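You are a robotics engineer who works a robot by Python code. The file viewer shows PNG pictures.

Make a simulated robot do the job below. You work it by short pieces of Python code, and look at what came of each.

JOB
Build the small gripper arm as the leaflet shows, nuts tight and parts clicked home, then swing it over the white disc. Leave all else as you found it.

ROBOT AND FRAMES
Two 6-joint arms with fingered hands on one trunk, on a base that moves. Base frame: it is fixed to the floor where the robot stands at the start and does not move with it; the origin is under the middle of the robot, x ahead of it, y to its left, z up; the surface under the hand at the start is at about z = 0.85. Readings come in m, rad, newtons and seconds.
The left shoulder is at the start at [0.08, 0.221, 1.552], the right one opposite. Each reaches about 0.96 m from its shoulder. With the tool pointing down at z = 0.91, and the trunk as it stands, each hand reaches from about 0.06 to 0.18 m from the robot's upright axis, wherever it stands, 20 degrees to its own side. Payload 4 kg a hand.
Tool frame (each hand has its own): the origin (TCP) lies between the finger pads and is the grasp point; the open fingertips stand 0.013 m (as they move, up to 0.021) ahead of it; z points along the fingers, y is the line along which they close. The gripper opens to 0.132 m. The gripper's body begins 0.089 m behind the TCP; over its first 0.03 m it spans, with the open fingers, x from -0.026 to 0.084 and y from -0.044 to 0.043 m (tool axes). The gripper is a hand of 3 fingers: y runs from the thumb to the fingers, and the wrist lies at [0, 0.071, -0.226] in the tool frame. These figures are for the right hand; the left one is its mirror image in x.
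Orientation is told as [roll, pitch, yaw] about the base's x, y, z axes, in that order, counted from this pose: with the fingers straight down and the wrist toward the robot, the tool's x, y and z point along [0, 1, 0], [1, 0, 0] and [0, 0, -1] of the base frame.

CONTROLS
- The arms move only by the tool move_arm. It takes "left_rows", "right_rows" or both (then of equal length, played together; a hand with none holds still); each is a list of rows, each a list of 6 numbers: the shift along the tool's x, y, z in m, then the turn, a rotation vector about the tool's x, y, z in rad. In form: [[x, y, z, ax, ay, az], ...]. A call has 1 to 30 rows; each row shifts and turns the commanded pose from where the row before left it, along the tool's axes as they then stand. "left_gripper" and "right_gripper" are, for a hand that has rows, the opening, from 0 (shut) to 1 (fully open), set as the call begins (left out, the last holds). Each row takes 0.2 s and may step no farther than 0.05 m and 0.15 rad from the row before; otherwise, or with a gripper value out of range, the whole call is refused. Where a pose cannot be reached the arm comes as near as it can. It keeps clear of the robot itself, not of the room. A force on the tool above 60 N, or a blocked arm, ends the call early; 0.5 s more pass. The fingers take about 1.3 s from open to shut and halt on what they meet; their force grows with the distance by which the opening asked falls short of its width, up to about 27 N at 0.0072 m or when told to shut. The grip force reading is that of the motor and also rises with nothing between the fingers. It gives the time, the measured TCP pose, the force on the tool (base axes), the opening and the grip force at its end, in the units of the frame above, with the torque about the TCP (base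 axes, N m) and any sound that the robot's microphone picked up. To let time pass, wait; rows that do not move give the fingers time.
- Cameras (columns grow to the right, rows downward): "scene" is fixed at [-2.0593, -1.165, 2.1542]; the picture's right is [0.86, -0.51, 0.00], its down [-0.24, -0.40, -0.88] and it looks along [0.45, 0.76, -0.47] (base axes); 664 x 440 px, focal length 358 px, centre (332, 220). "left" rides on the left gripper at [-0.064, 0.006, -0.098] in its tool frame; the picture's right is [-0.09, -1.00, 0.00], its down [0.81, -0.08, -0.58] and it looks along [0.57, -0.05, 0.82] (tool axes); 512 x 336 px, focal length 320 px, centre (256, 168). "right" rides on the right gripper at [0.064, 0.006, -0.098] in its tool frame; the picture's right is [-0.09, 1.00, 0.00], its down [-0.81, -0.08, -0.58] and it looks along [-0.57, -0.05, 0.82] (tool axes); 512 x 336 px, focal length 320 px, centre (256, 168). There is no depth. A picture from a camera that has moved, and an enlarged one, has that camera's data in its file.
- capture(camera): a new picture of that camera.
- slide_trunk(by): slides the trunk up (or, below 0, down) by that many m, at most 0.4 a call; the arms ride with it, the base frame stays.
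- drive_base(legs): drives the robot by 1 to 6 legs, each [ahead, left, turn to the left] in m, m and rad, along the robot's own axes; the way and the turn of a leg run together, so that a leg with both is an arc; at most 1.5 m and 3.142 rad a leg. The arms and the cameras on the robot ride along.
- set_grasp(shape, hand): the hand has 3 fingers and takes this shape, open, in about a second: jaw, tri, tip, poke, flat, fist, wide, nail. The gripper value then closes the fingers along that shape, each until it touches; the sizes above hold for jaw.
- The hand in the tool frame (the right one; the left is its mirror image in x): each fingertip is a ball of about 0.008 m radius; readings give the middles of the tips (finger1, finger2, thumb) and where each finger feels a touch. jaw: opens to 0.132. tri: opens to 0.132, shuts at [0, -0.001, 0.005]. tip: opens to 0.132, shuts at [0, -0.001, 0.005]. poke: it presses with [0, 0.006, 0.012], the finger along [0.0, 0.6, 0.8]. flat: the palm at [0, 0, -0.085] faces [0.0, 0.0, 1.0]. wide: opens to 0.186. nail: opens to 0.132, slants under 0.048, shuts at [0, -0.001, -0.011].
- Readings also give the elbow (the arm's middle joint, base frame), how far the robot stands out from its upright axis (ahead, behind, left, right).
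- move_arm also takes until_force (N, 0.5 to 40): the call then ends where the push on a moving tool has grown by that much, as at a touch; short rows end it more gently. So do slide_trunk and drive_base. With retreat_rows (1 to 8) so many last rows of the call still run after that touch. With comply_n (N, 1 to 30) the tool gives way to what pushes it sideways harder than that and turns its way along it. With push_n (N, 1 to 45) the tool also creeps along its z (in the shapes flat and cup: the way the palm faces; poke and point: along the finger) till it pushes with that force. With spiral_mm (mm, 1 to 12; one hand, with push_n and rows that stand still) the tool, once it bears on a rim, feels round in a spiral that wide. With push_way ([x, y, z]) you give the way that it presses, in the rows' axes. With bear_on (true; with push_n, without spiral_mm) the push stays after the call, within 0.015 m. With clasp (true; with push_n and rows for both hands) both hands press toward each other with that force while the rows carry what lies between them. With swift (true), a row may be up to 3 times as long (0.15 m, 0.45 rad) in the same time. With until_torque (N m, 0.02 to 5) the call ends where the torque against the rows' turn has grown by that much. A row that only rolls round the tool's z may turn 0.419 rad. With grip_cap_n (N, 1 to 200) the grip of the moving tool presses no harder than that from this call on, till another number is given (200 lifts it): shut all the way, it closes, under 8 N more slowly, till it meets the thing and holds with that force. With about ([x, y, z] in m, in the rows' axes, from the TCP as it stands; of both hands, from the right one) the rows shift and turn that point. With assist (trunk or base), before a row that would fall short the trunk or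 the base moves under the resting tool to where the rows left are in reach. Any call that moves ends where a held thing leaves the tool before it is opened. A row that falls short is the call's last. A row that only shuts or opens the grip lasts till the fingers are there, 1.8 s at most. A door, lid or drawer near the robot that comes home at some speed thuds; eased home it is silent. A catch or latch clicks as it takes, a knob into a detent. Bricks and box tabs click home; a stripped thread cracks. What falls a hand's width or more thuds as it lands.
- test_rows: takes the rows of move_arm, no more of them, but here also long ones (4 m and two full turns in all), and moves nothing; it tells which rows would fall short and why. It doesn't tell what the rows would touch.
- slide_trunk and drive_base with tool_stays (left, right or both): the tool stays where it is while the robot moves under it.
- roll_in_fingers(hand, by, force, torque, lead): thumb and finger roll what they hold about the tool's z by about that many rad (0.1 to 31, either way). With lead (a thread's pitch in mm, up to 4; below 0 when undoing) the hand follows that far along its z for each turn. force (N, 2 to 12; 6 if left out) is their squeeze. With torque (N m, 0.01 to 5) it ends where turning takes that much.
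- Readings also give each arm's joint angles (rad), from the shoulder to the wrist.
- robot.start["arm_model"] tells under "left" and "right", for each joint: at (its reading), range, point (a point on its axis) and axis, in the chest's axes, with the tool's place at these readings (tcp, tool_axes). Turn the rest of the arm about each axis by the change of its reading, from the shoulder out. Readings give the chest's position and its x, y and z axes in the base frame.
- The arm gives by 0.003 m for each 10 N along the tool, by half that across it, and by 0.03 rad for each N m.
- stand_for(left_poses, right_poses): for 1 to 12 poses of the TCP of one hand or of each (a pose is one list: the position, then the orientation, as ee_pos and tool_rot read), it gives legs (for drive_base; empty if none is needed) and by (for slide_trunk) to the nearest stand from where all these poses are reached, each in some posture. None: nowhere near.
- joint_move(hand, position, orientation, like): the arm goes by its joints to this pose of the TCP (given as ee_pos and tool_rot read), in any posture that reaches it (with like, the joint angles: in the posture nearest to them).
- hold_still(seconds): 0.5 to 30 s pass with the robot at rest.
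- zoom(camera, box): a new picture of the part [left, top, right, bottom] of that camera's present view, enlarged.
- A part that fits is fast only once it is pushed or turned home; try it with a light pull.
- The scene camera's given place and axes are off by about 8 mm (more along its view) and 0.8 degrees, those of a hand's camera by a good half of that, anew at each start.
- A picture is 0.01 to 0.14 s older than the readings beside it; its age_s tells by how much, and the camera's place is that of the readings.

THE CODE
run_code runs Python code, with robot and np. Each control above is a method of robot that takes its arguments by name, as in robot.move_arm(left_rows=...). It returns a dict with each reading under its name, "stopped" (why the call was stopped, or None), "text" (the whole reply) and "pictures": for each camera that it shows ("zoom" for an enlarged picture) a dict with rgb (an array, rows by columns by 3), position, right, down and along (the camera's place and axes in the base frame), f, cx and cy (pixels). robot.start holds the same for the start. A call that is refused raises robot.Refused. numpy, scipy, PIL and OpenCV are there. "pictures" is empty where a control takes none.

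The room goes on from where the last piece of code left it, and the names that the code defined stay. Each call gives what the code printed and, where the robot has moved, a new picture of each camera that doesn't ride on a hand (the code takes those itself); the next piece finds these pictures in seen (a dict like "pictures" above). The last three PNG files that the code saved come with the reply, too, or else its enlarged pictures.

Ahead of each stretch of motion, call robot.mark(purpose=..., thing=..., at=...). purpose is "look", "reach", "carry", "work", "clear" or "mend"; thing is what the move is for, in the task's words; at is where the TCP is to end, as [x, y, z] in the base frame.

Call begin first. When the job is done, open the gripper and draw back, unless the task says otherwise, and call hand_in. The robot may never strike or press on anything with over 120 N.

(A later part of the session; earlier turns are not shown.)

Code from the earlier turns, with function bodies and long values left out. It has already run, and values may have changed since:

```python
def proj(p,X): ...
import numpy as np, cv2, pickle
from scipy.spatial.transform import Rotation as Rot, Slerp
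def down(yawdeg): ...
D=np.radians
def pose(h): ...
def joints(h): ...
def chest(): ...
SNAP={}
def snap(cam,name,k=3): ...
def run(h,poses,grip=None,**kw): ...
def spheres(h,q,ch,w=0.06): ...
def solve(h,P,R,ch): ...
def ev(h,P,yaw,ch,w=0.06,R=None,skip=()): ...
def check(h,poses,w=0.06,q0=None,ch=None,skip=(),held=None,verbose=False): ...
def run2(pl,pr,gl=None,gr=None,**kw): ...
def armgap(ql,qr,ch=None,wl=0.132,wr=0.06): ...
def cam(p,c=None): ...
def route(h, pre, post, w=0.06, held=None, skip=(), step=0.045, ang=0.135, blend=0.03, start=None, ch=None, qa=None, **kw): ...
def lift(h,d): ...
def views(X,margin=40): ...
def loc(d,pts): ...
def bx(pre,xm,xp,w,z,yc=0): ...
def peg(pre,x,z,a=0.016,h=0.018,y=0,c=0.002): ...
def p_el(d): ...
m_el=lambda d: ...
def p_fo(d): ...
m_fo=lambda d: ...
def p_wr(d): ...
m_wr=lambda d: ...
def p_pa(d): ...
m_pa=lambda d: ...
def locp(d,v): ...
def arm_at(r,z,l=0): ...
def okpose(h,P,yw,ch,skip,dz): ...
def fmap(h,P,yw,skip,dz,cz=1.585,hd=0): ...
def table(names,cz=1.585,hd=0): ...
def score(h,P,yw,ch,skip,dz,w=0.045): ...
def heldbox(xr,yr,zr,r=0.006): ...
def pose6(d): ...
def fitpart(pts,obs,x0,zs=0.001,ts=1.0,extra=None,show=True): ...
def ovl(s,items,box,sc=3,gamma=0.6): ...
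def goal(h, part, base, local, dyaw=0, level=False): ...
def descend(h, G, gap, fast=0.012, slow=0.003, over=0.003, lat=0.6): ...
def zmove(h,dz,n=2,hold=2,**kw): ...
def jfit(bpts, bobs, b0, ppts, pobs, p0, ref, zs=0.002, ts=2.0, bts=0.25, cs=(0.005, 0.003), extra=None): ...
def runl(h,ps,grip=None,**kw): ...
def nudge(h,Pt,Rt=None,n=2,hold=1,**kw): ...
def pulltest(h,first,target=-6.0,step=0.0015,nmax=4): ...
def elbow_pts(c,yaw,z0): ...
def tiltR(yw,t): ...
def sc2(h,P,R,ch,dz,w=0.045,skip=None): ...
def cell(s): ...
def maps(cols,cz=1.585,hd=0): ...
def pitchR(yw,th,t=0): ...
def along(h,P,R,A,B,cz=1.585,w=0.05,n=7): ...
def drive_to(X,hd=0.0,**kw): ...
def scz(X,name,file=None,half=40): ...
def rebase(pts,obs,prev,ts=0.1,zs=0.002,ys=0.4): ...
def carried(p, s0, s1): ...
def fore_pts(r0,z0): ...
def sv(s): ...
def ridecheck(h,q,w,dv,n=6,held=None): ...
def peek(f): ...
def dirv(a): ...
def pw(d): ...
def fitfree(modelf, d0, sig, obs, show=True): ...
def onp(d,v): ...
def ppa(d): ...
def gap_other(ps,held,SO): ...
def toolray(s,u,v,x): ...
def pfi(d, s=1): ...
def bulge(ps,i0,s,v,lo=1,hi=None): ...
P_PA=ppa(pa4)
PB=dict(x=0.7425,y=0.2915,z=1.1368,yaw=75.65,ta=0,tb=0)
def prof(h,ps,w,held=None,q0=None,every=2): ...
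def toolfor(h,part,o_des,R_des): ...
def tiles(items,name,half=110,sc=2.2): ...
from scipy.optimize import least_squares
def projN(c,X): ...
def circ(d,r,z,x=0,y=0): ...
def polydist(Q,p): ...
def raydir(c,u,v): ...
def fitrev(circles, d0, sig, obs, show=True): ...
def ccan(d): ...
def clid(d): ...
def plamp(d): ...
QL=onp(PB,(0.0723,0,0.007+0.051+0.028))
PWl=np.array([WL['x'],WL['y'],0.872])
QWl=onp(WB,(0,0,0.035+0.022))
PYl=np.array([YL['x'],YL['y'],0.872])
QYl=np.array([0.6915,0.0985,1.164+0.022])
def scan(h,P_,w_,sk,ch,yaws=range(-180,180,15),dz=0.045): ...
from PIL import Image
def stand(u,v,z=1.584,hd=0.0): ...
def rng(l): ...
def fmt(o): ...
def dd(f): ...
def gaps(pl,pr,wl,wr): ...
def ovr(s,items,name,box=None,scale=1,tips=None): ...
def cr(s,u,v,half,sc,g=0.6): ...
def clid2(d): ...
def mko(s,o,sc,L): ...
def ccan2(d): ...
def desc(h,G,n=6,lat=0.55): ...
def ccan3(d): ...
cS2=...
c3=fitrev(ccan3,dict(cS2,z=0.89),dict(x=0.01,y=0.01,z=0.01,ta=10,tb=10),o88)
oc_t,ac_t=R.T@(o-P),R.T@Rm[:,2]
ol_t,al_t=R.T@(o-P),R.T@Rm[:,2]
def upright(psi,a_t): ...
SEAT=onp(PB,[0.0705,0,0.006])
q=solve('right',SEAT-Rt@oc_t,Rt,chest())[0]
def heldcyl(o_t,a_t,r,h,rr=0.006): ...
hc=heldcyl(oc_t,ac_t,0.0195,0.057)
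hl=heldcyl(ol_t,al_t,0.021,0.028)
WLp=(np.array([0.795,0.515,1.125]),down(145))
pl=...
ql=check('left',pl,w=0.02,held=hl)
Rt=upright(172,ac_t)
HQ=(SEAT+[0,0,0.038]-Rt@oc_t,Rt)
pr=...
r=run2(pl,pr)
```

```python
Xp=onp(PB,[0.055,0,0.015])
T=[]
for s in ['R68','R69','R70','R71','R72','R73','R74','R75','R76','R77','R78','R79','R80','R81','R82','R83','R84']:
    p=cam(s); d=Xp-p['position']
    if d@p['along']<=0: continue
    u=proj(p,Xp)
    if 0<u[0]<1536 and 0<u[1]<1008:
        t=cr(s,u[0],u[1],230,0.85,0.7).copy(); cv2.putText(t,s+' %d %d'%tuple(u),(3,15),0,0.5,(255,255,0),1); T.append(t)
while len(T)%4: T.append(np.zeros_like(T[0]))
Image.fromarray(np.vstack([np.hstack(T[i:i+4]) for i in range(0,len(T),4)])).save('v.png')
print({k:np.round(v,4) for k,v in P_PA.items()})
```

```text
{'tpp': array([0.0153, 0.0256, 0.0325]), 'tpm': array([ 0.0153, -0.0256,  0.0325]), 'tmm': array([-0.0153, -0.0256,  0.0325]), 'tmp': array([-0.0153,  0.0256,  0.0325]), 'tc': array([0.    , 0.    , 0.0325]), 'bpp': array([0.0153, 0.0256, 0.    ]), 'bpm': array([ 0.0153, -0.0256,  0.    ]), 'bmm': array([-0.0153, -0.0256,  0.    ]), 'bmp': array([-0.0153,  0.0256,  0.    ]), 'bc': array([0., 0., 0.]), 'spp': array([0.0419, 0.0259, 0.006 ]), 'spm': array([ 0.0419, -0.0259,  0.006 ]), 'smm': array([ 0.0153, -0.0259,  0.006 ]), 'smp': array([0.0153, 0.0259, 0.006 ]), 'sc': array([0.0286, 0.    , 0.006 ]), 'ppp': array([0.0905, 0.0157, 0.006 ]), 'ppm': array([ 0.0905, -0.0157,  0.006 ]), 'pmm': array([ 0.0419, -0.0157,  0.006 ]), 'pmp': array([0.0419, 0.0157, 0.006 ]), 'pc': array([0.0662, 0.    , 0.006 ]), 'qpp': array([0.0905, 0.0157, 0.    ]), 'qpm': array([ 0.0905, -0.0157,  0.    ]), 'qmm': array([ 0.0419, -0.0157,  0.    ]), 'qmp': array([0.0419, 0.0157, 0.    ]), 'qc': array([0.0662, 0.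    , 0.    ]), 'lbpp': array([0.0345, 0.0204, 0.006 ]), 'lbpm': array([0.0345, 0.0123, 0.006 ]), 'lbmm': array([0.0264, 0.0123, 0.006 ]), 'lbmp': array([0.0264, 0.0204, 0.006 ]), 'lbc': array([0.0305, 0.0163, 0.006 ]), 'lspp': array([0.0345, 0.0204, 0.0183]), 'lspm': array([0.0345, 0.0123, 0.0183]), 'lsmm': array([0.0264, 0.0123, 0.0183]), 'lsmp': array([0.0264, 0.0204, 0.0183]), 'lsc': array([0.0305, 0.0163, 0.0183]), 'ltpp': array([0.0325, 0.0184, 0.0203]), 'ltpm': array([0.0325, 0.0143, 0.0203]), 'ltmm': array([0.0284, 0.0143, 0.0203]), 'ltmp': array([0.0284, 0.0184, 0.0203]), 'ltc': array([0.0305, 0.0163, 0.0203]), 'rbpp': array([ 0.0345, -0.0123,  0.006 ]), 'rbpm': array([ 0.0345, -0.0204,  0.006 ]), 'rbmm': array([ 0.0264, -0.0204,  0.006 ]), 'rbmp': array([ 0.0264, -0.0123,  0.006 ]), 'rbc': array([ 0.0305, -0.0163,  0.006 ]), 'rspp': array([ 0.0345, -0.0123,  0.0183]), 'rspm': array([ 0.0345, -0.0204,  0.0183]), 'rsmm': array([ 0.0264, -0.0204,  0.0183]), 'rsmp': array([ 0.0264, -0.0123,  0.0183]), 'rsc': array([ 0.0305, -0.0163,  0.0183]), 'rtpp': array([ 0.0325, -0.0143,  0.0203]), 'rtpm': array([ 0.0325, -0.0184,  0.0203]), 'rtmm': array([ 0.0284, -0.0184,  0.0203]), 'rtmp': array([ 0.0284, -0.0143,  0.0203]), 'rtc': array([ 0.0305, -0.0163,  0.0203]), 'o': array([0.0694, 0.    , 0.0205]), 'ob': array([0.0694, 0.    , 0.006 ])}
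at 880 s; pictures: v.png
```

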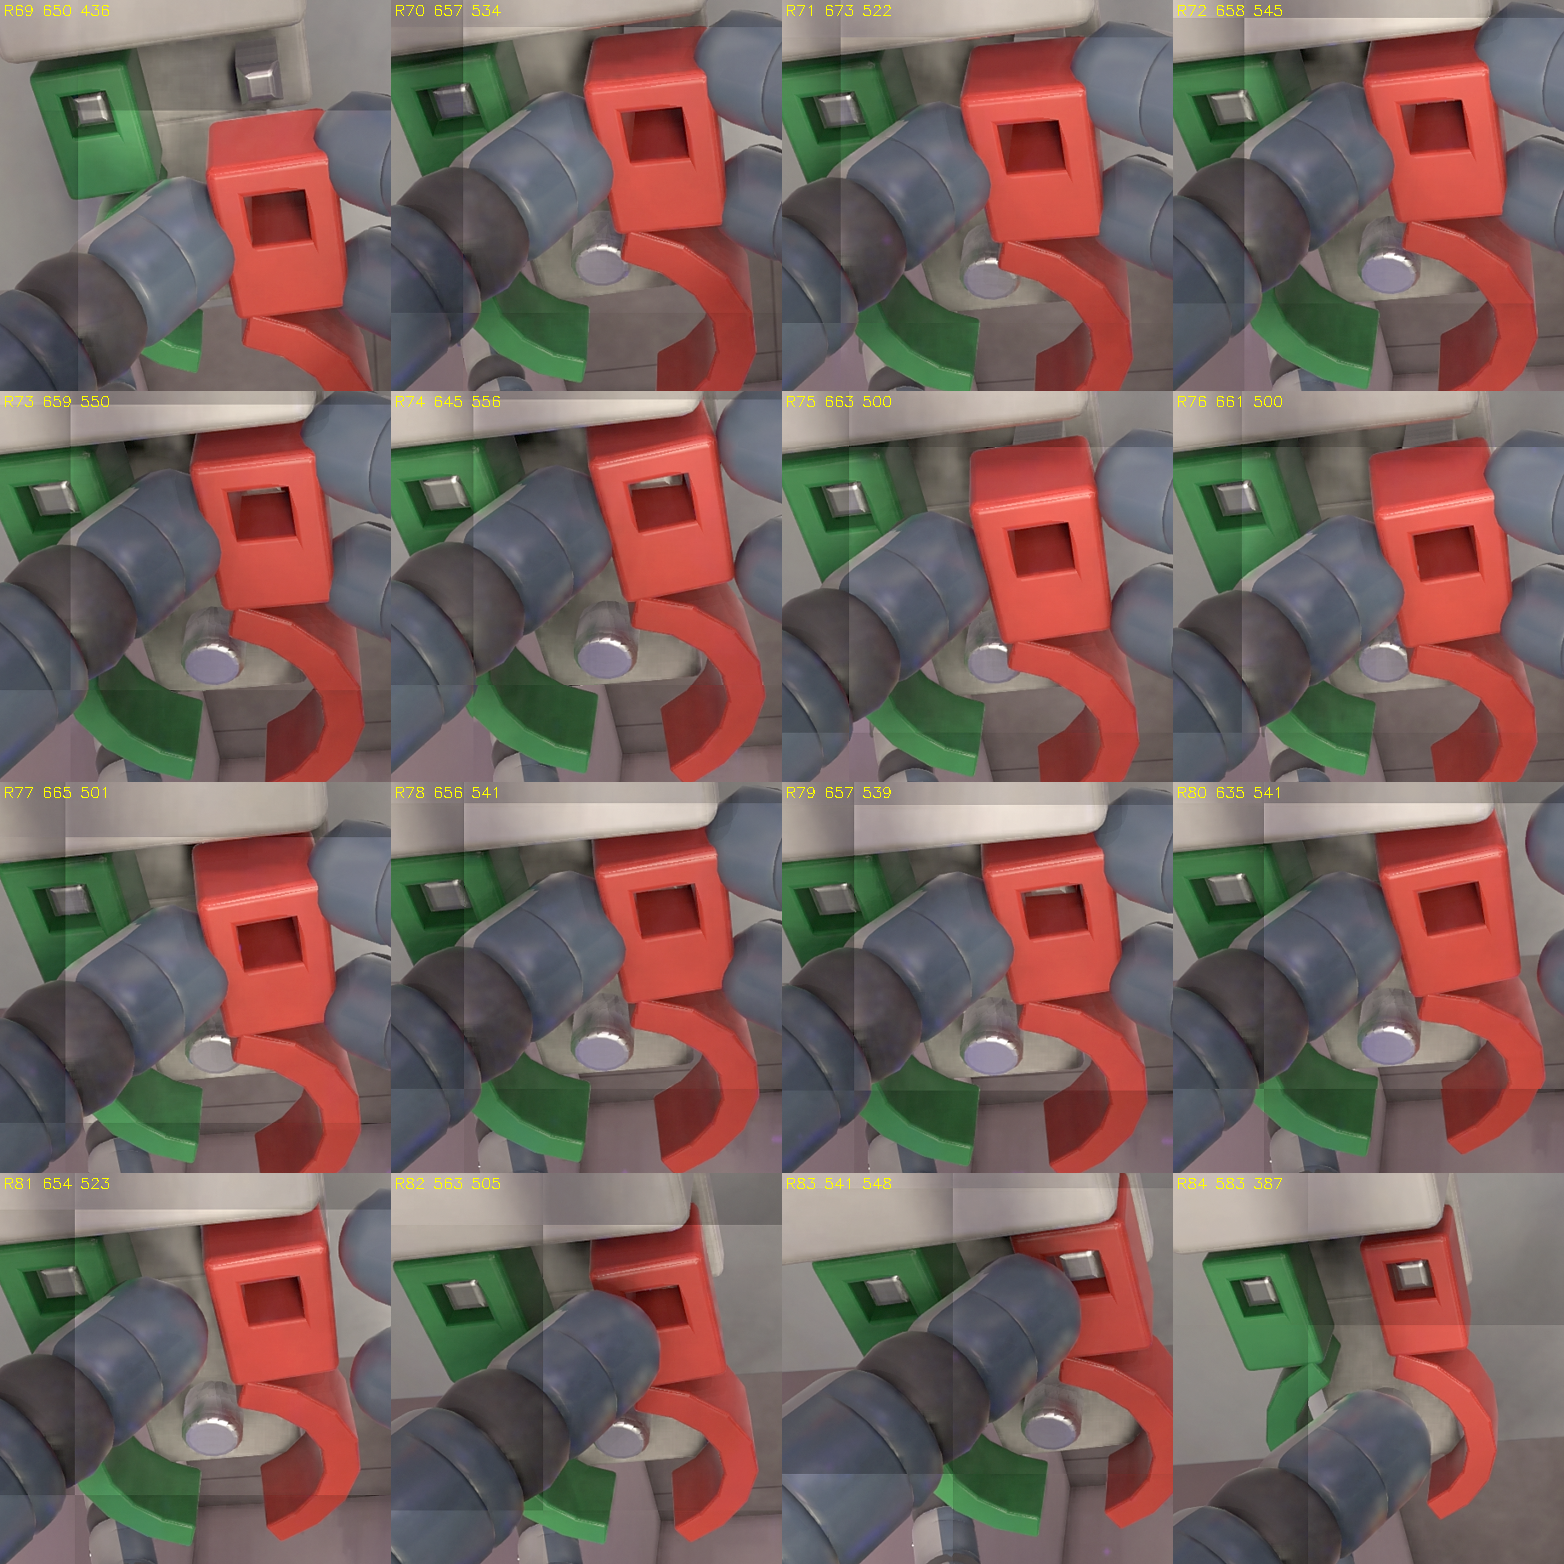

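```python
Image.fromarray(cr('R83',560,540,240,2.8,0.7)).save('a.png')
im=SNAP['R89']['rgb'][0:680,540:1000]; Image.fromarray(cv2.resize((255*(im/255.)**0.7).astype(np.uint8),None,fx=2.4,fy=2.4,interpolation=cv2.INTER_CUBIC)).save('b.png')
```

```text
at 880 s; pictures: a.png, b.png
```

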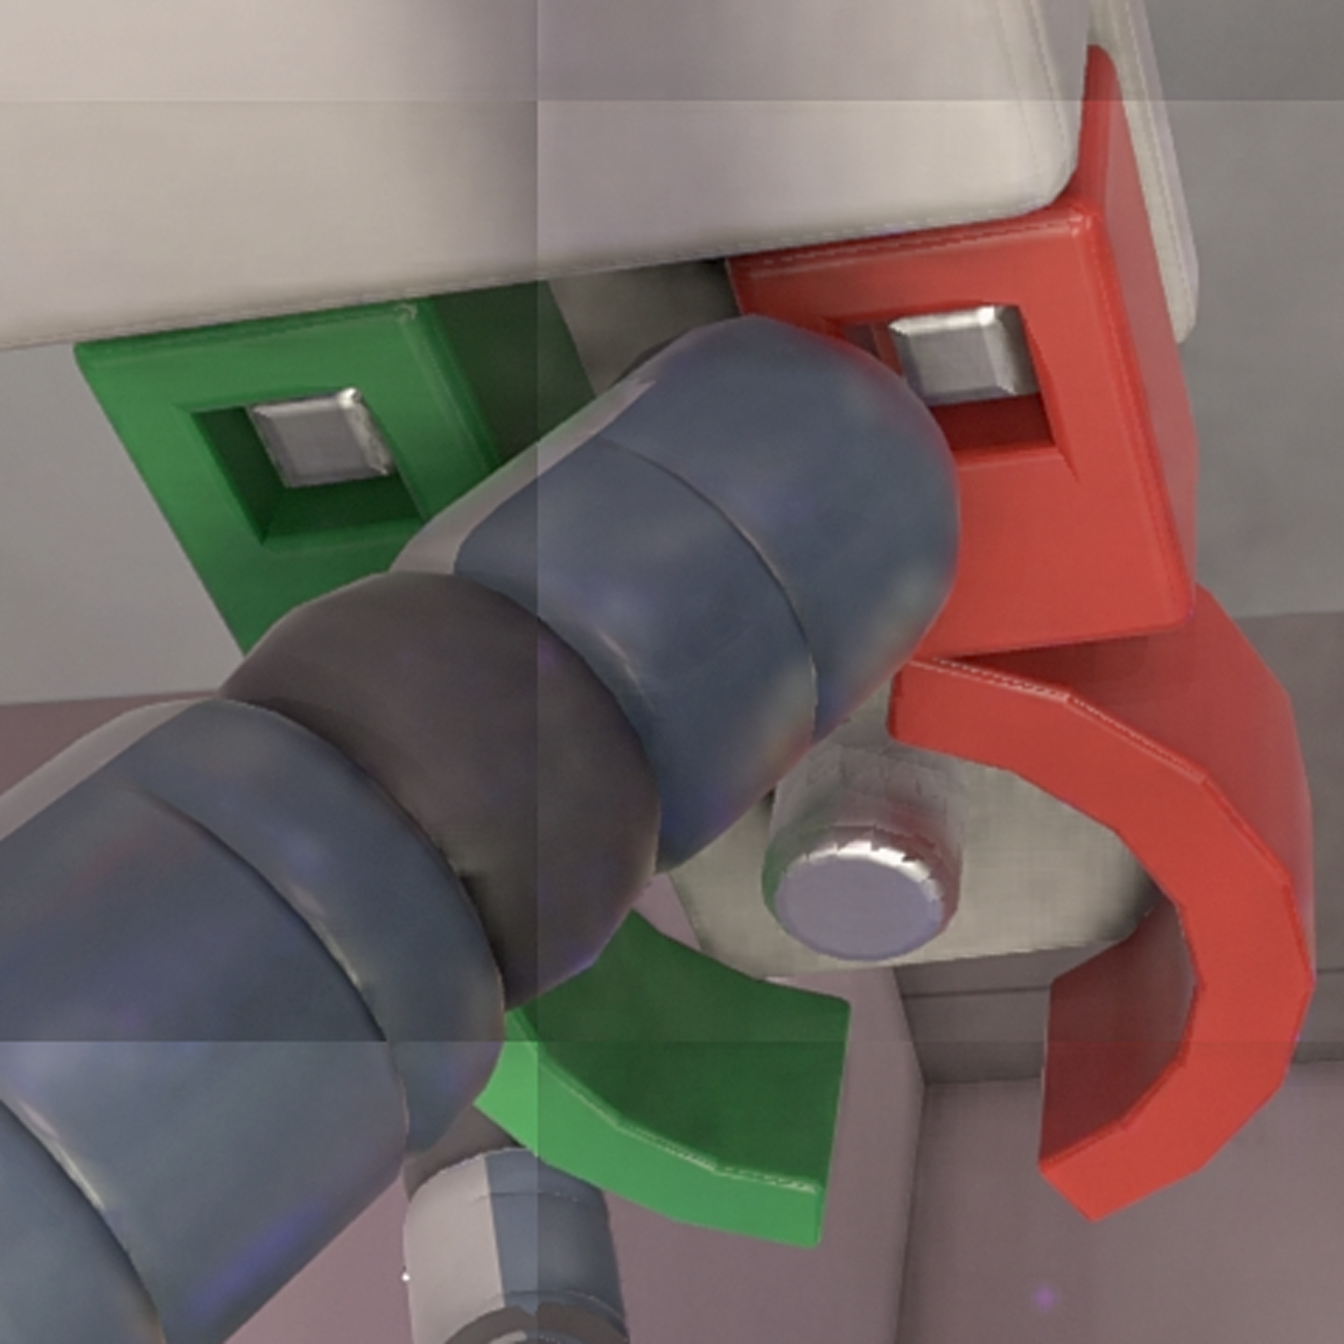

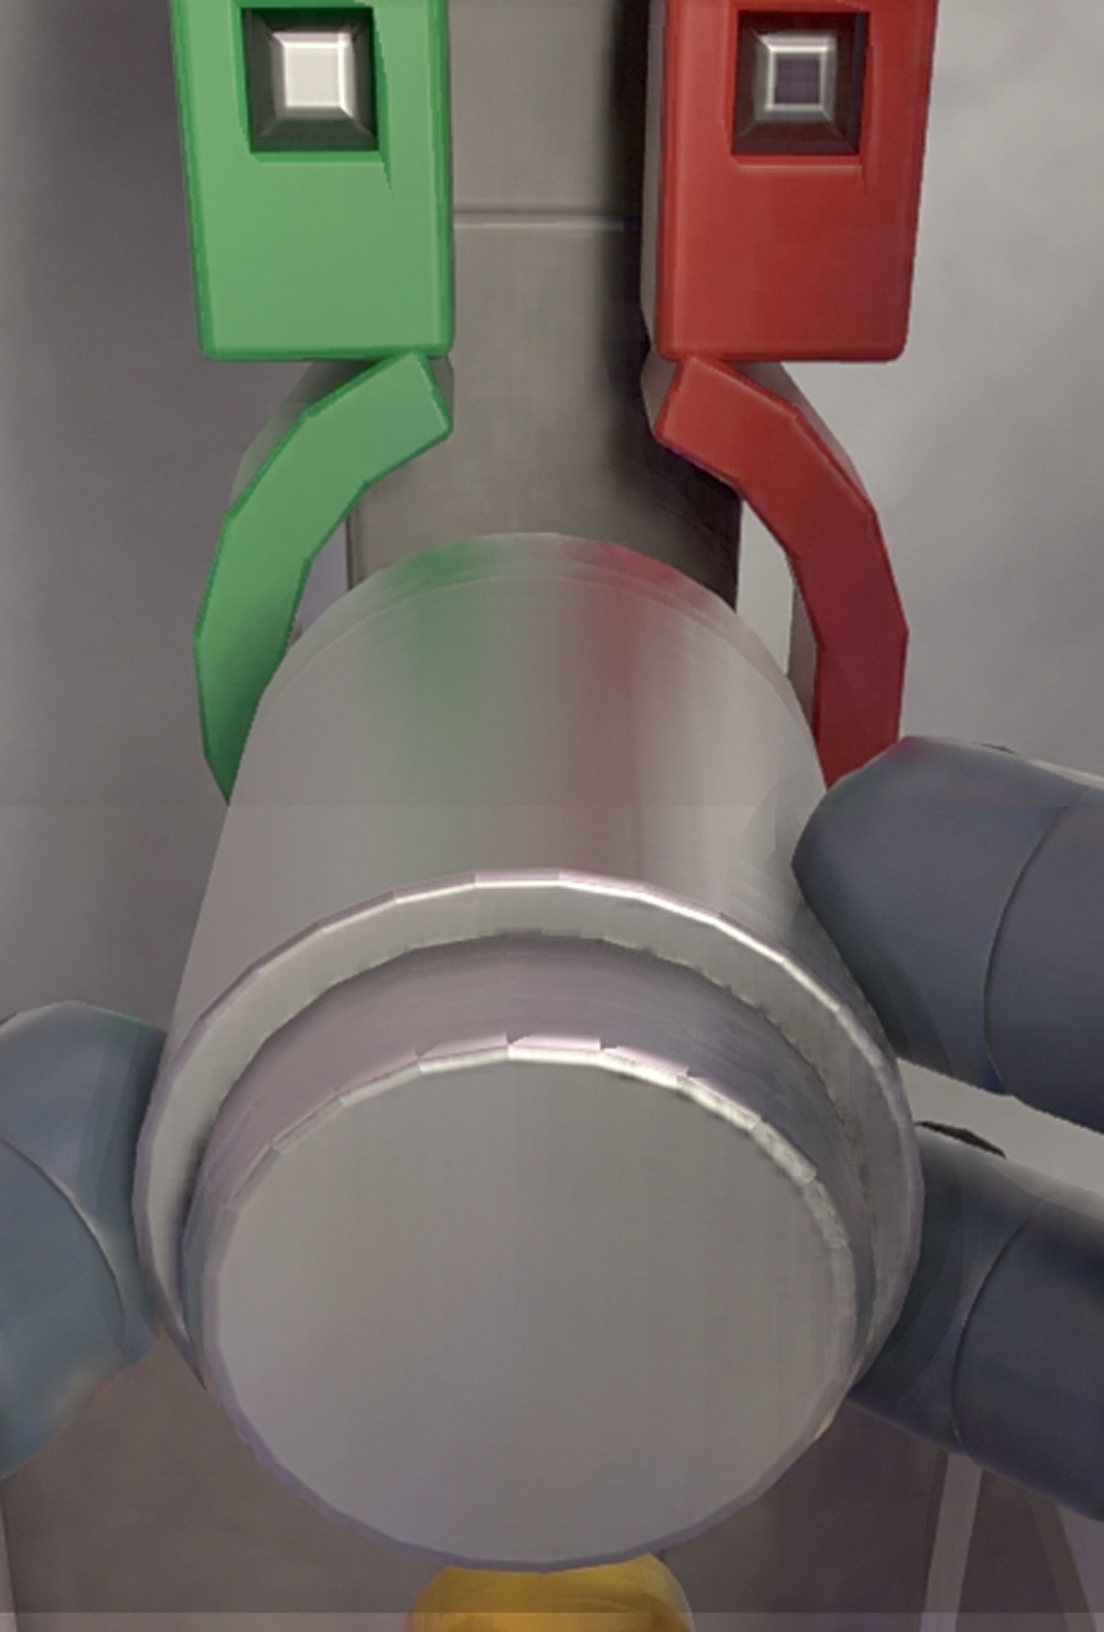

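```python
def ringm(d):
    P={'gp':[0.0305,-d['ys'],0.0203],'rp':[0.0305,d['ys'],0.0203],'o':[d['xo'],0,d['zo']],'gr':[0.0419,0,0.006]}
    for c,sg in (('r',1),('g',-1)):
        for k in range(8):
            a=D(d['a0']-k*d['da'])
            for n,rr in (('i',d['ri']),('o',d['ro'])):
                P['%s%s%d'%(c,n,k)]=[d['xc']+rr*np.cos(a),sg*rr*np.sin(a),d['zt']]
                P['%s%s%db'%(c,n,k)]=[d['xc']+rr*np.cos(a),sg*rr*np.sin(a),d['zb']]
    return {k:np.array(v,float) for k,v in P.items()}
def mkp(s,o,sc,L): return [(s,k,o[0]+u/sc,o[1]+v/sc) for k,(u,v) in L.items()]
p83=mkp('R83',(320,300),2.8,dict(ri0=(890,738),ri1=(1017,772),ri2=(1115,832),ri3=(1180,903),ri4=(1196,985),ri5=(1185,1060),ri6=(1123,1122),ri7=(1040,1165),ro1=(1068,692),ro2=(1203,777),ro3=(1290,880),ro4=(1315,985),ro5=(1283,1088),ro6=(1203,1168),ro7=(1092,1222),gi7=(820,1188),go7=(818,1247),gi6=(712,1165),go6=(678,1222),gi5=(618,1127),gi7b=(850,1000),ri7b=(1050,985),gp=(313,440),rp=(950,355),o=(860,908)))
p89=mkp('R89',(540,0),2.4,dict(gp=(314,76),rp=(798,79),gi0=(453,432),gi1=(368,484),gi2=(308,560),go0=(415,353),go1=(306,413),go2=(226,517),go3=(194,640),go4=(204,757),ri0=(657,437),ri1=(736,485),ri2=(790,556),ri3=(816,648),ro0=(690,354),ro1=(798,411),ro2=(874,510),ro3=(908,632),gr=(545,218)))
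p84=mkp('R84',(0,0),1,dict(gp=(455,293),rp=(634,273),ro0=(618,372),ri0=(614,396),ri7=(652,545),ro7=(667,563)))
def multifit(model,shape,ssig,groups,pose0,psig):
    sk=list(ssig); pk=list(psig)
    def un(v):
        sh=dict(shape); sh.update({k:shape[k]+v[i]*ssig[k] for i,k in enumerate(sk)}); Ps=[]
        for g in range(len(groups)):
            p=dict(pose0); p.update({k:pose0[k]+v[len(sk)+g*len(pk)+i]*psig[k] for i,k in enumerate(pk)}); Ps.append(p)
        return sh,Ps
    cams={o[0]:cam(o[0]) for g in groups for o in g}
    def rs(v):
        sh,Ps=un(v); M=model(sh); out=[]
        for g,p in zip(groups,Ps):
            o,Rm=pose6(p)
            for s,k,u,w in g: out+=list(proj(cams[s],o+Rm@M[k])-[u,w])
        return np.r_[out,v]
    r_=least_squares(rs,np.zeros(len(sk)+len(groups)*len(pk)),loss='soft_l1',f_scale=2)
    sh,Ps=un(r_.x); sd=np.sqrt(np.diag(np.linalg.pinv(r_.jac.T@r_.jac)))
    print({k:'%.4f(%.4f)'%(sh[k],sd[i]*ssig[k]) for i,k in enumerate(sk)})
    i=0
    for g,p in zip(groups,Ps):
        e=r_.fun[i:i+2*len(g)].reshape(-1,2); i+=2*len(g)
        print(g[0][0],{k:round(float(v),4) for k,v in p.items()},'rms %.1f'%np.sqrt((e**2).mean()),[(o[1],np.round(x)) for o,x in zip(g,e) if np.abs(x).max()>3])
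    return sh,Ps
sh0=dict(ys=0.0163,xo=0.07,zo=0.0203,a0=150,da=18,ri=0.0205,ro=0.0265,xc=0.07,zt=0.0235,zb=0.003)
ring,Ps=multifit(ringm,sh0,dict(ys=0.0003,xo=0.003,zo=0.001,a0=10,da=3,ri=0.002,ro=0.002,xc=0.003,zt=0.003,zb=0.005),[p83,p89,p84],PB,dict(x=0.003,y=0.003,z=0.001,yaw=1,ta=0.3,tb=0.3))
o89=mko('R89',(540,0),2.4,{'b':[(530,533),(420,552),(660,562)],'m':[(530,576)],'s':[(133,1200),(925,1200),(520,870)],'i':[(147,1200),(520,885)],'k':[(530,932),(330,988),(700,972)],'u':[(550,1036),(530,1571)],'t':[(217,1310),(853,1310),(550,1058),(530,1561)],'side:b':[(229,805),(180,975),(822,770)]})
c4=fitrev(ccan3,dict(carried(c3,'R88','R89')) if False else dict(cS2,x=0.761,y=0.362,z=1.185),dict(x=0.01,y=0.01,z=0.01,ta=10,tb=10),o89)
P,R=pose('right'); o,Rm=pose6(c4); print('can in tool',R.T@(o-P),R.T@Rm[:,2])
ob,Rb=pose6(Ps[1]); print('can in palm',Rb.T@(o-ob),Rb.T@Rm[:,2])
```

```text
{'ys': '0.0163(0.0001)', 'xo': '0.0724(0.0006)', 'zo': '0.0172(0.0006)', 'a0': '159.2735(0.1787)', 'da': '19.9209(0.0388)', 'ri': '0.0207(0.0001)', 'ro': '0.0273(0.0001)', 'xc': '0.0730(0.0003)', 'zt': '0.0224(0.0003)', 'zb': '0.0071(0.0004)'}
R83 {'x': 0.7359, 'y': 0.2925, 'z': 1.1375, 'yaw': 78.8458, 'ta': -0.3113, 'tb': 0.068} rms 0.9 []
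R89 {'x': 0.7419, 'y': 0.2906, 'z': 1.1361, 'yaw': 75.7785, 'ta': -0.0967, 'tb': -0.3003} rms 1.2 [('go0', array([ 1., -3.])), ('ro0', array([-0., -4.]))]
R84 {'x': 0.7424, 'y': 0.2904, 'z': 1.1372, 'yaw': 75.9031, 'ta': 0.1101, 'tb': 0.0746} rms 1.7 [('ro0', array([-0., -5.]))]
{'x': '0.7615(0.0001)', 'y': '0.3596(0.0001)', 'z': '1.1858(0.0002)', 'ta': '0.1740(0.1225)', 'tb': '1.0283(0.1676)'}
  res [-0.2  0.  -0.1 -0.5  0.5 -0.4 -1.4  0.7  2.5 -0.2 -0.8 -1.2 -1.5  0.   0.2  3.8  1.6 -2.6 -0.1  1.1  0.9]
can in tool [ 0.0006 -0.0012  0.0437] [ 0.0384  0.0178 -0.9991]
can in palm [ 0.0717 -0.0024  0.0497] [ 0.0011 -0.0236  0.9997]
at 880 s; pictures: none, as the robot has not moved
```

```python
for s,c in (('R88',c3),('R89',c4)):
    P,R=SNAP[s]['P'],SNAP[s]['R']; o,Rm=pose6(c); print(s,P,'can in tool',R.T@(o-P),R.T@Rm[:,2])
print(pose('right')[0]); 
r=robot.capture(camera='right'); print(r.keys()); print(r['text'][:600])
```

```text
R88 [ 0.7327 -0.6575  0.9338] can in tool [-0.0009  0.0004  0.0428] [ 0.0333  0.0331 -0.9989]
R89 [0.7632 0.3599 1.2282] can in tool [-0.001   0.0002  0.0424] [ 0.0364  0.015  -0.9992]
[0.7622 0.3618 1.2295]
dict_keys(['stopped', 'text', 'taken', 'pictures'])
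taken
at 880 s; pictures: none, as the robot has not moved
```

```python
def goalr(h,part,seat,axis=np.array([0,0,1.])):
    P,R=pose(h); o,Rm=pose6(part); v=np.cross(Rm[:,2],axis); n=np.linalg.norm(v)
    dR=Rot.from_rotvec(v/max(n,1e-9)*np.arcsin(n)).as_matrix()
    return seat+dR@(P-o),dR@R
seat=onp(Ps[1],[0.0725,0,0.006]); G=goalr('right',c4,seat); print(seat,G[0])
ps=desc('right',(G[0]+[0,0,0.0205],G[1]),n=4)
r=run('right',ps+[ps[-1]])
snap('right','R90'); print(SNAP['R90']['P'])
im=SNAP['R90']['rgb'][0:680,540:1000]; Image.fromarray(cv2.resize((255*(im/255.)**0.7).astype(np.uint8),None,fx=2.4,fy=2.4,interpolation=cv2.INTER_CUBIC)).save('b.png')
```

```text
[0.7597 0.3609 1.1421] [0.7596 0.3632 1.1858]
  > right joints allow a turn about the tool's z of: [0.873, -0.873]
 t=881.5 right pos [0.7588, 0.3622, 1.2045] rpy [  1.8  -1.  171.5] F [0.5, 0.0, -1.0] M [-0.01, 0.03, 0.01] w 0.0312 gf 26.9
    {'right_touch': [[0.0104, 0.0181, 0.0044], [-0.0087, 0.0163, 0.0042], [-0.0001, -0.0179, 0.0033]]}
[0.7597 0.3612 1.2032]
at 881 s; pictures: scene, R90.png, b.png
```

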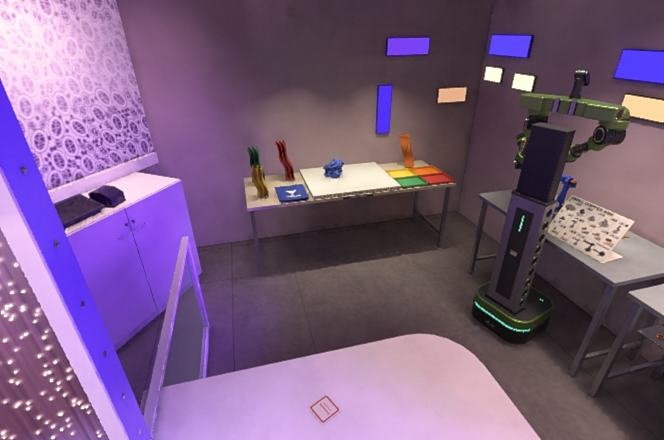

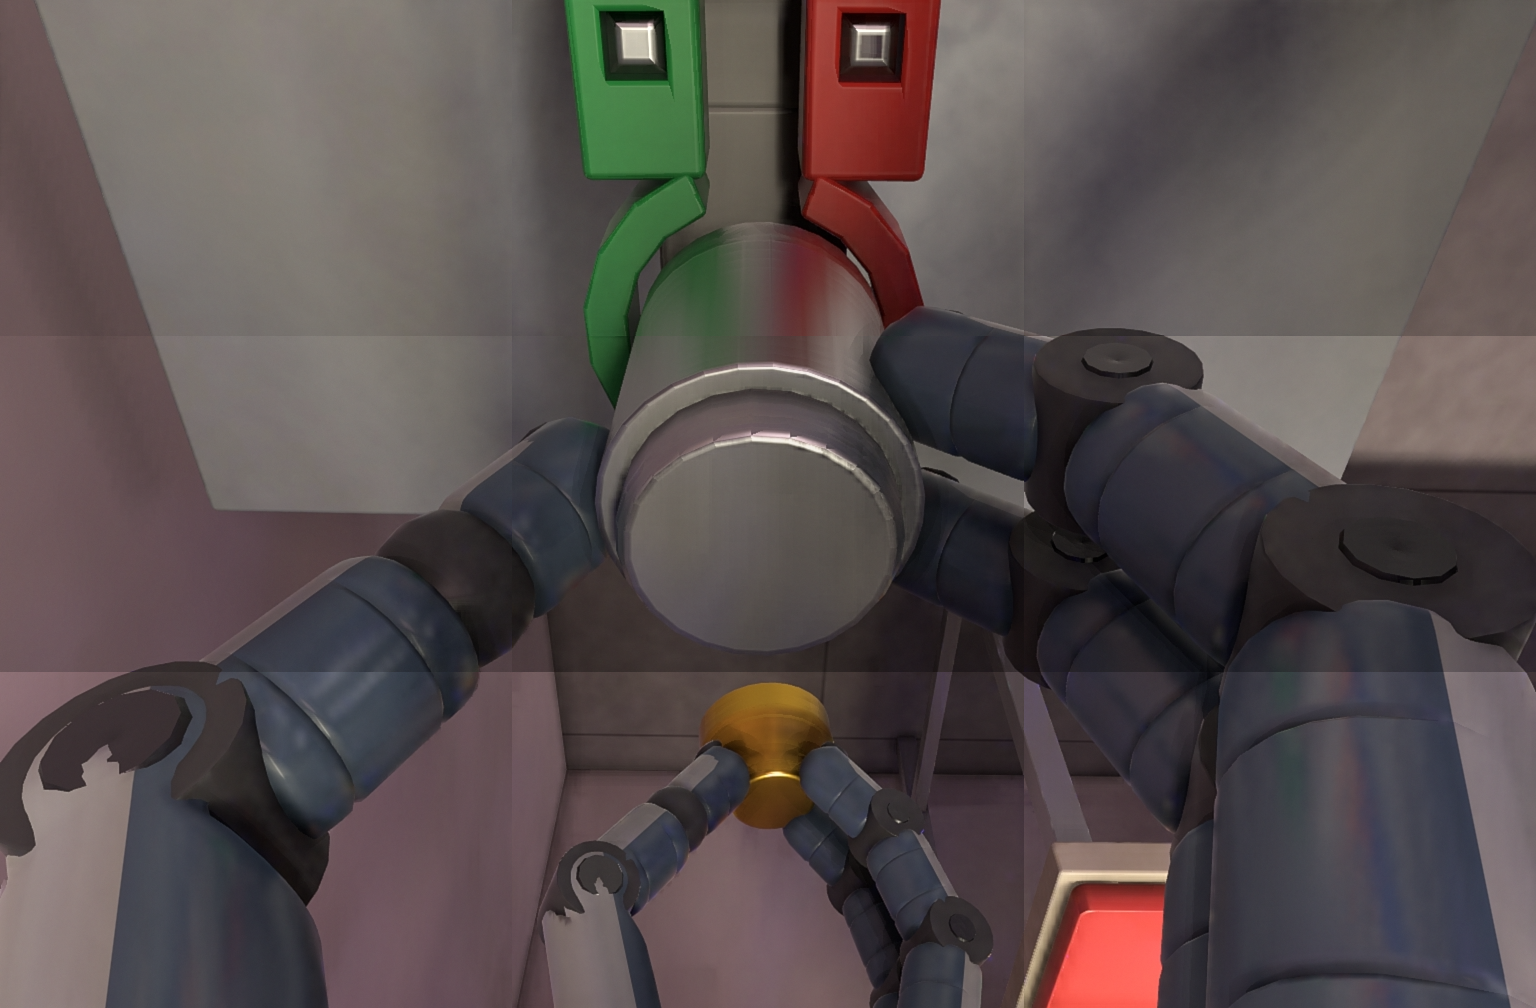

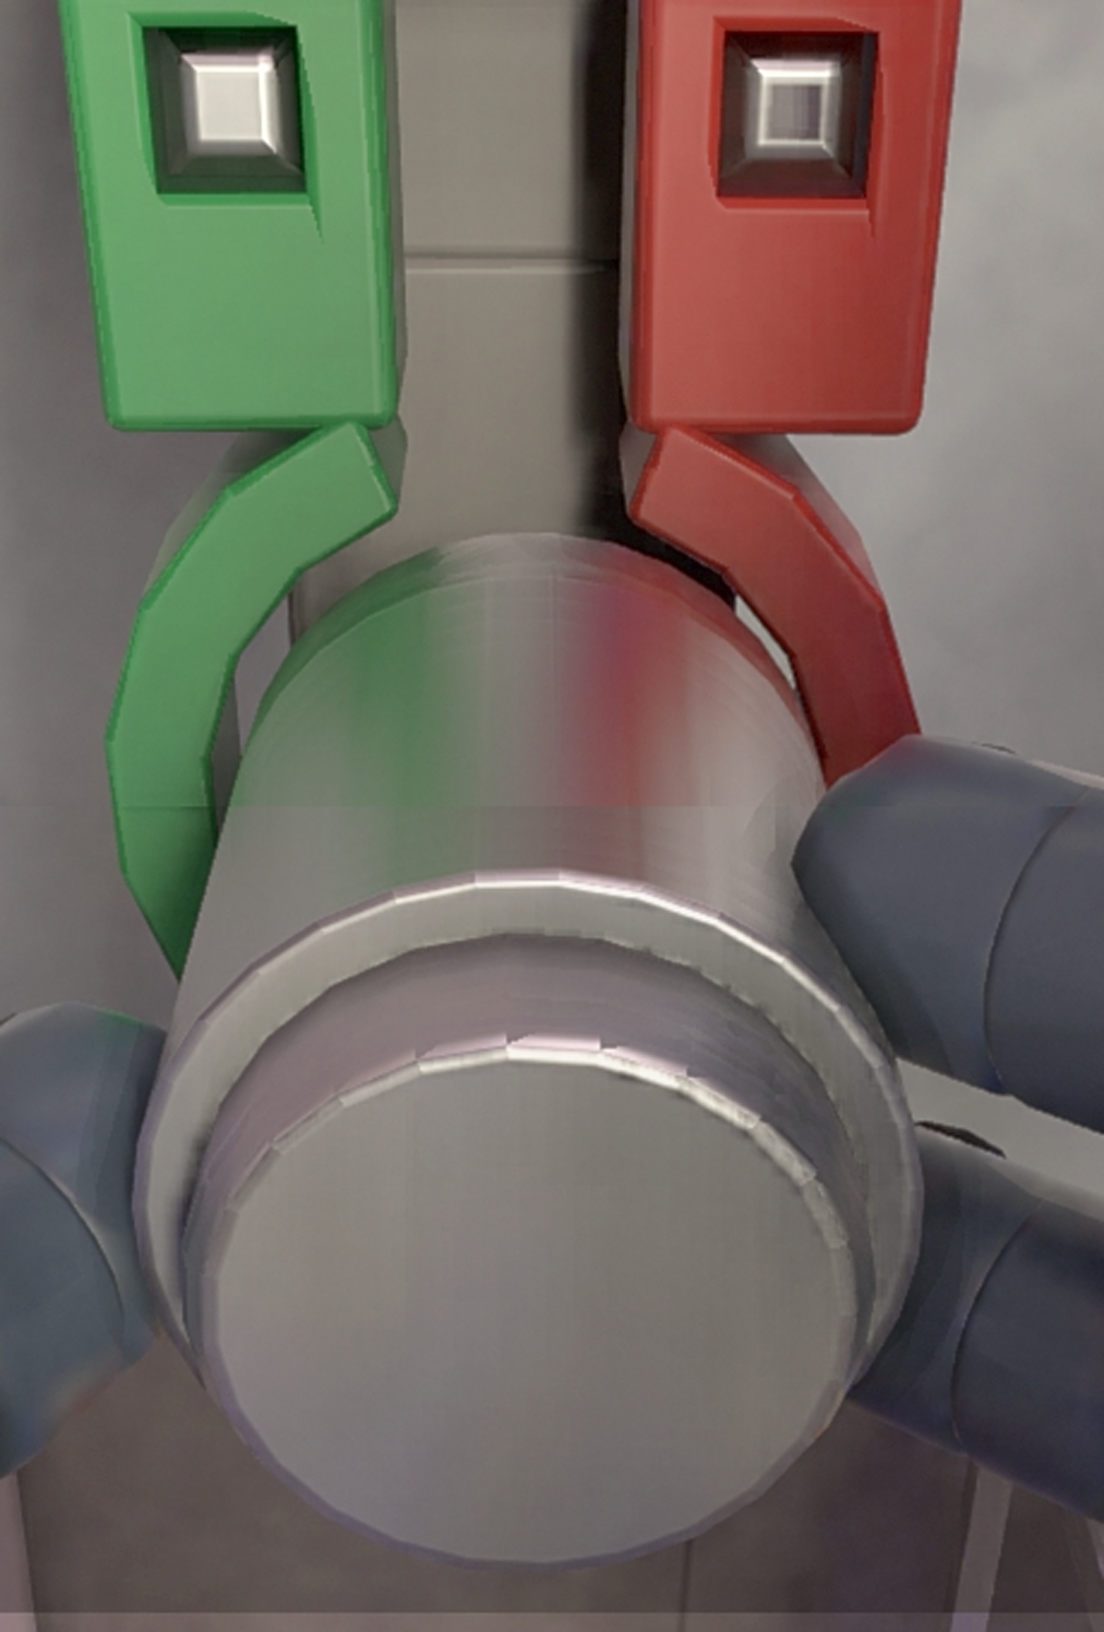

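```python
p90=mkp('R90',(540,0),2.4,dict(gp=(232,105),rp=(793,111),gi0=(398,512),gi1=(297,574),gi2=(232,665),gi3=(210,765),go1=(226,490),go2=(141,610),go3=(106,745),go4=(120,875),ri0=(631,520),ri1=(721,574),ri2=(788,657),ro1=(798,489),ro2=(884,606),gr=(515,262)))
ring2,Ps2=multifit(ringm,ring,dict(ys=0.0001,zt=0.0002),[p90],PB,dict(x=0.003,y=0.003,z=0.001,yaw=1,ta=0.3,tb=0.3))
o90=[('R90',)+o[1:] for o in o89]
c5=fitrev(ccan3,dict(cS2,x=0.76,y=0.36,z=1.16),dict(x=0.01,y=0.01,z=0.01,ta=10,tb=10),o90)
o,Rm=pose6(c5); ob,Rb=pose6(Ps2[0]); print('can in palm',Rb.T@(o-ob),Rb.T@Rm[:,2])
```

```text
{'ys': '0.0163(0.0001)', 'zt': '0.0224(0.0002)'}
R90 {'x': 0.742, 'y': 0.2898, 'z': 1.1363, 'yaw': 75.9605, 'ta': 0.0789, 'tb': -0.2296} rms 1.3 [('gi3', array([-2., -3.]))]
{'x': '0.7587(0.0001)', 'y': '0.3611(0.0001)', 'z': '1.1608(0.0002)', 'ta': '0.3612(0.1225)', 'tb': '0.1456(0.1680)'}
  res [-0.2  0.  -0.1 -0.5  0.5 -0.3 -1.4  0.7  2.5 -0.2 -0.8 -1.2 -1.5 -0.   0.2  3.8  1.6 -2.6 -0.1  1.1  0.9]
can in palm [0.0733 0.001  0.0243] [-0.0032 -0.0075  1.    ]
at 881 s; pictures: none, as the robot has not moved
```

```python
seat=onp(Ps2[0],[0.0727,0,0.006]); P,R=pose('right'); d=seat-pose6(c5)[0]; print(d)
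robot.mark(purpose='work',thing='grey can',at=[float(v) for v in P+d])
zs=np.r_[0.0005,np.linspace(0.003,-d[2]+0.004,8)]
ps=[(P+[d[0],d[1],-z],R) for z in zs]
r=run('right',ps,until_force=7)
print('went',pose('right')[0]-P)
snap('right','R91')
```

```text
[ 0.0009 -0.0008 -0.0183]
STOPPED: stopped in row 9 (right hand): the force on the tool changed by as much as was asked; the commanded pose now lies on the row's line, as far along as the tool got
  > right joints allow a turn about the tool's z of: [0.698, -0.873]
  > heard: snap
  > stopped in row 9 (right hand): the force on the tool changed by as much as was asked; the commanded pose now lies on the row's line, as far along as the tool got
 t=883.7 right pos [0.76, 0.3609, 1.1902] rpy [  1.7  -0.7 171.7] F [-0.1, 2.6, 2.8] M [0.0, -0.04, -0.04] w 0.0316 gf 27.5
    {'right_touch': [[0.0098, 0.0173, 0.0036], [-0.009, 0.016, 0.0042], [0.0, -0.0192, 0.0032]]}
went [ 0.0012 -0.0013 -0.0143]
at 884 s; pictures: scene, R91.png
```

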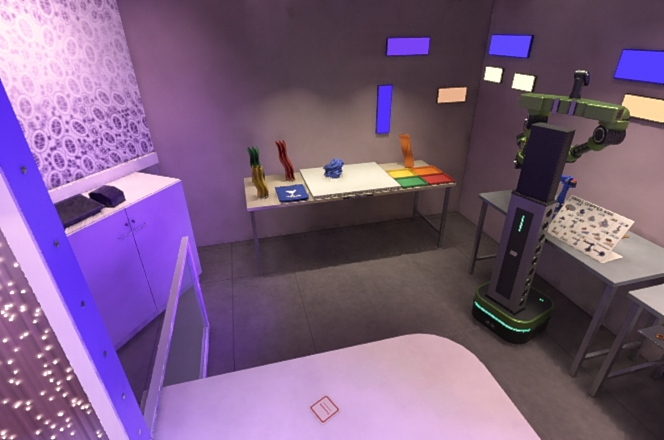

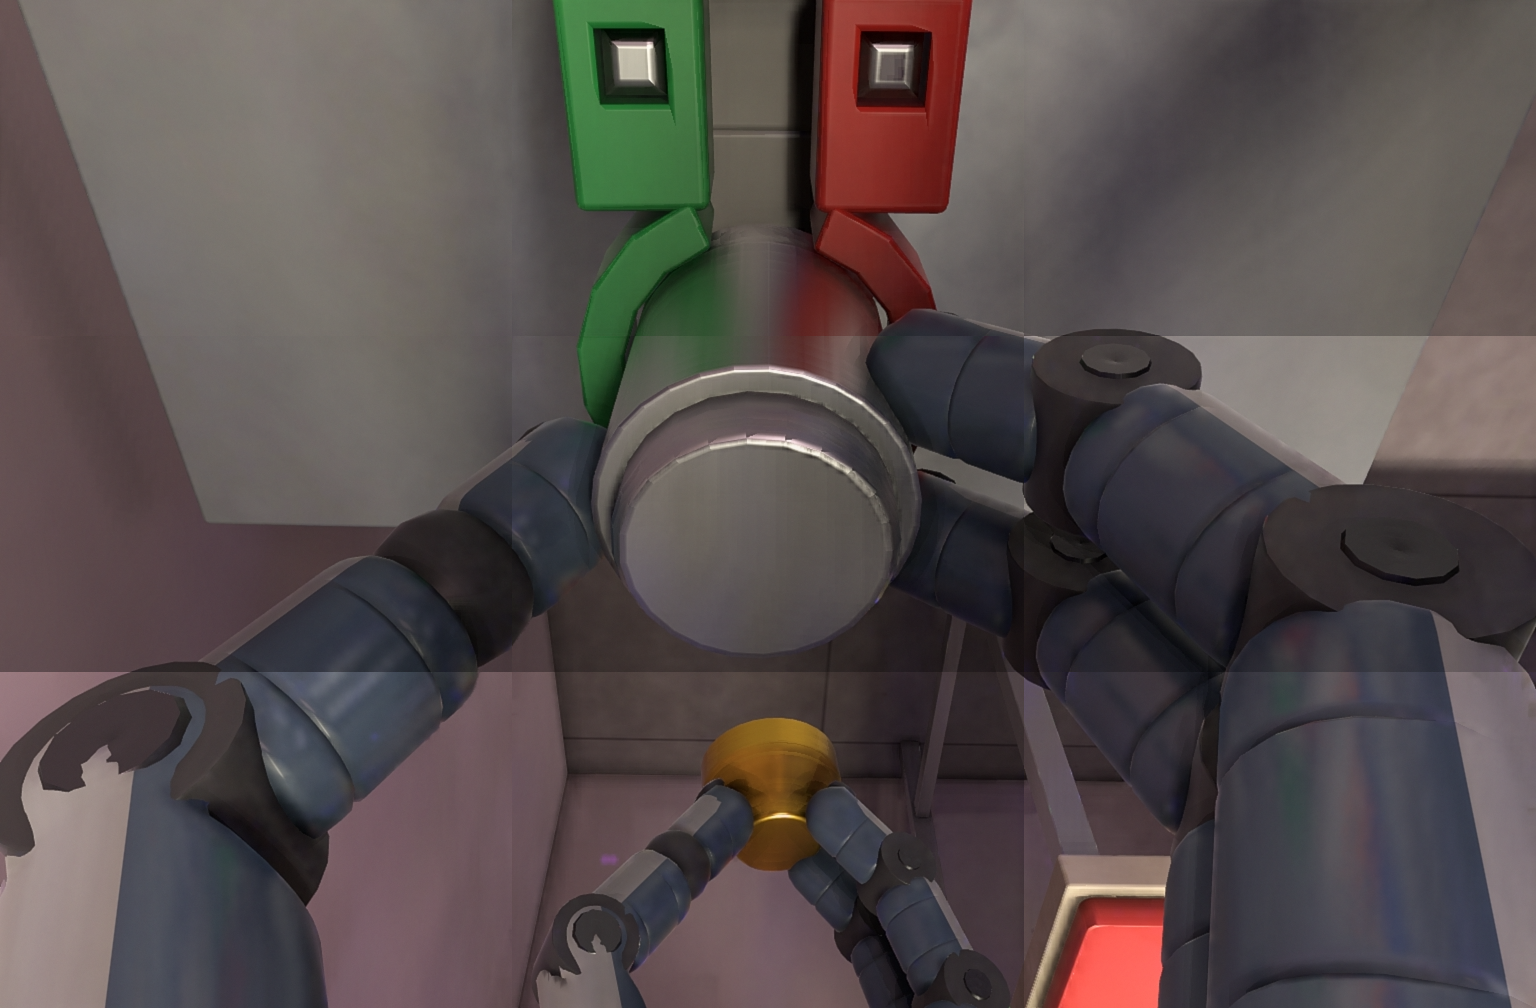

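```python
im=SNAP['R91']['rgb'][0:680,540:1000]; Image.fromarray(cv2.resize((255*(im/255.)**0.6).astype(np.uint8),None,fx=2.4,fy=2.4,interpolation=cv2.INTER_CUBIC)).save('b.png')
p91=mkp('R91',(0,0),1,dict(gp=(633,61),rp=(893,64),gi0=(711,246),go1=(637,235),go2=(594,291),go3=(578,352),ri0=(815,250),ro1=(888,237),ro2=(929,290),gr=(762,132)))
ring2,Ps3=multifit(ringm,ring,dict(ys=0.0001,zt=0.0002),[p91],PB,dict(x=0.003,y=0.003,z=0.002,yaw=1,ta=0.5,tb=0.5))
o91=[('R91',o[1],o[2]-4,o[3]+2.5) for o in o89]
c6=fitrev(ccan3,dict(cS2,x=0.76,y=0.36,z=1.145),dict(x=0.01,y=0.01,z=0.01,ta=10,tb=10),o91)
o,Rm=pose6(c6); ob,Rb=pose6(Ps3[0]); print('can in palm',Rb.T@(o-ob),Rb.T@Rm[:,2])
```

```text
{'ys': '0.0164(0.0001)', 'zt': '0.0224(0.0002)'}
R91 {'x': 0.7417, 'y': 0.2905, 'z': 1.1352, 'yaw': 75.867, 'ta': 0.2858, 'tb': -0.5841} rms 2.0 [('go1', array([-4.,  3.])), ('go3', array([-0., -5.])), ('ro1', array([4., 1.]))]
{'x': '0.7603(0.0001)', 'y': '0.3614(0.0001)', 'z': '1.1462(0.0002)', 'ta': '0.4281(0.1225)', 'tb': '-0.3593(0.1680)'}
  res [-0.2  0.  -0.1 -0.5  0.5 -0.4 -1.3  0.7  2.5 -0.2 -0.7 -1.2 -1.5  0.   0.2  3.7  1.6 -2.6 -0.   1.1  0.9]
can in palm [ 0.0734 -0.0008  0.0104] [-0.0015 -0.0044  1.    ]
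at 884 s; pictures: b.png
```

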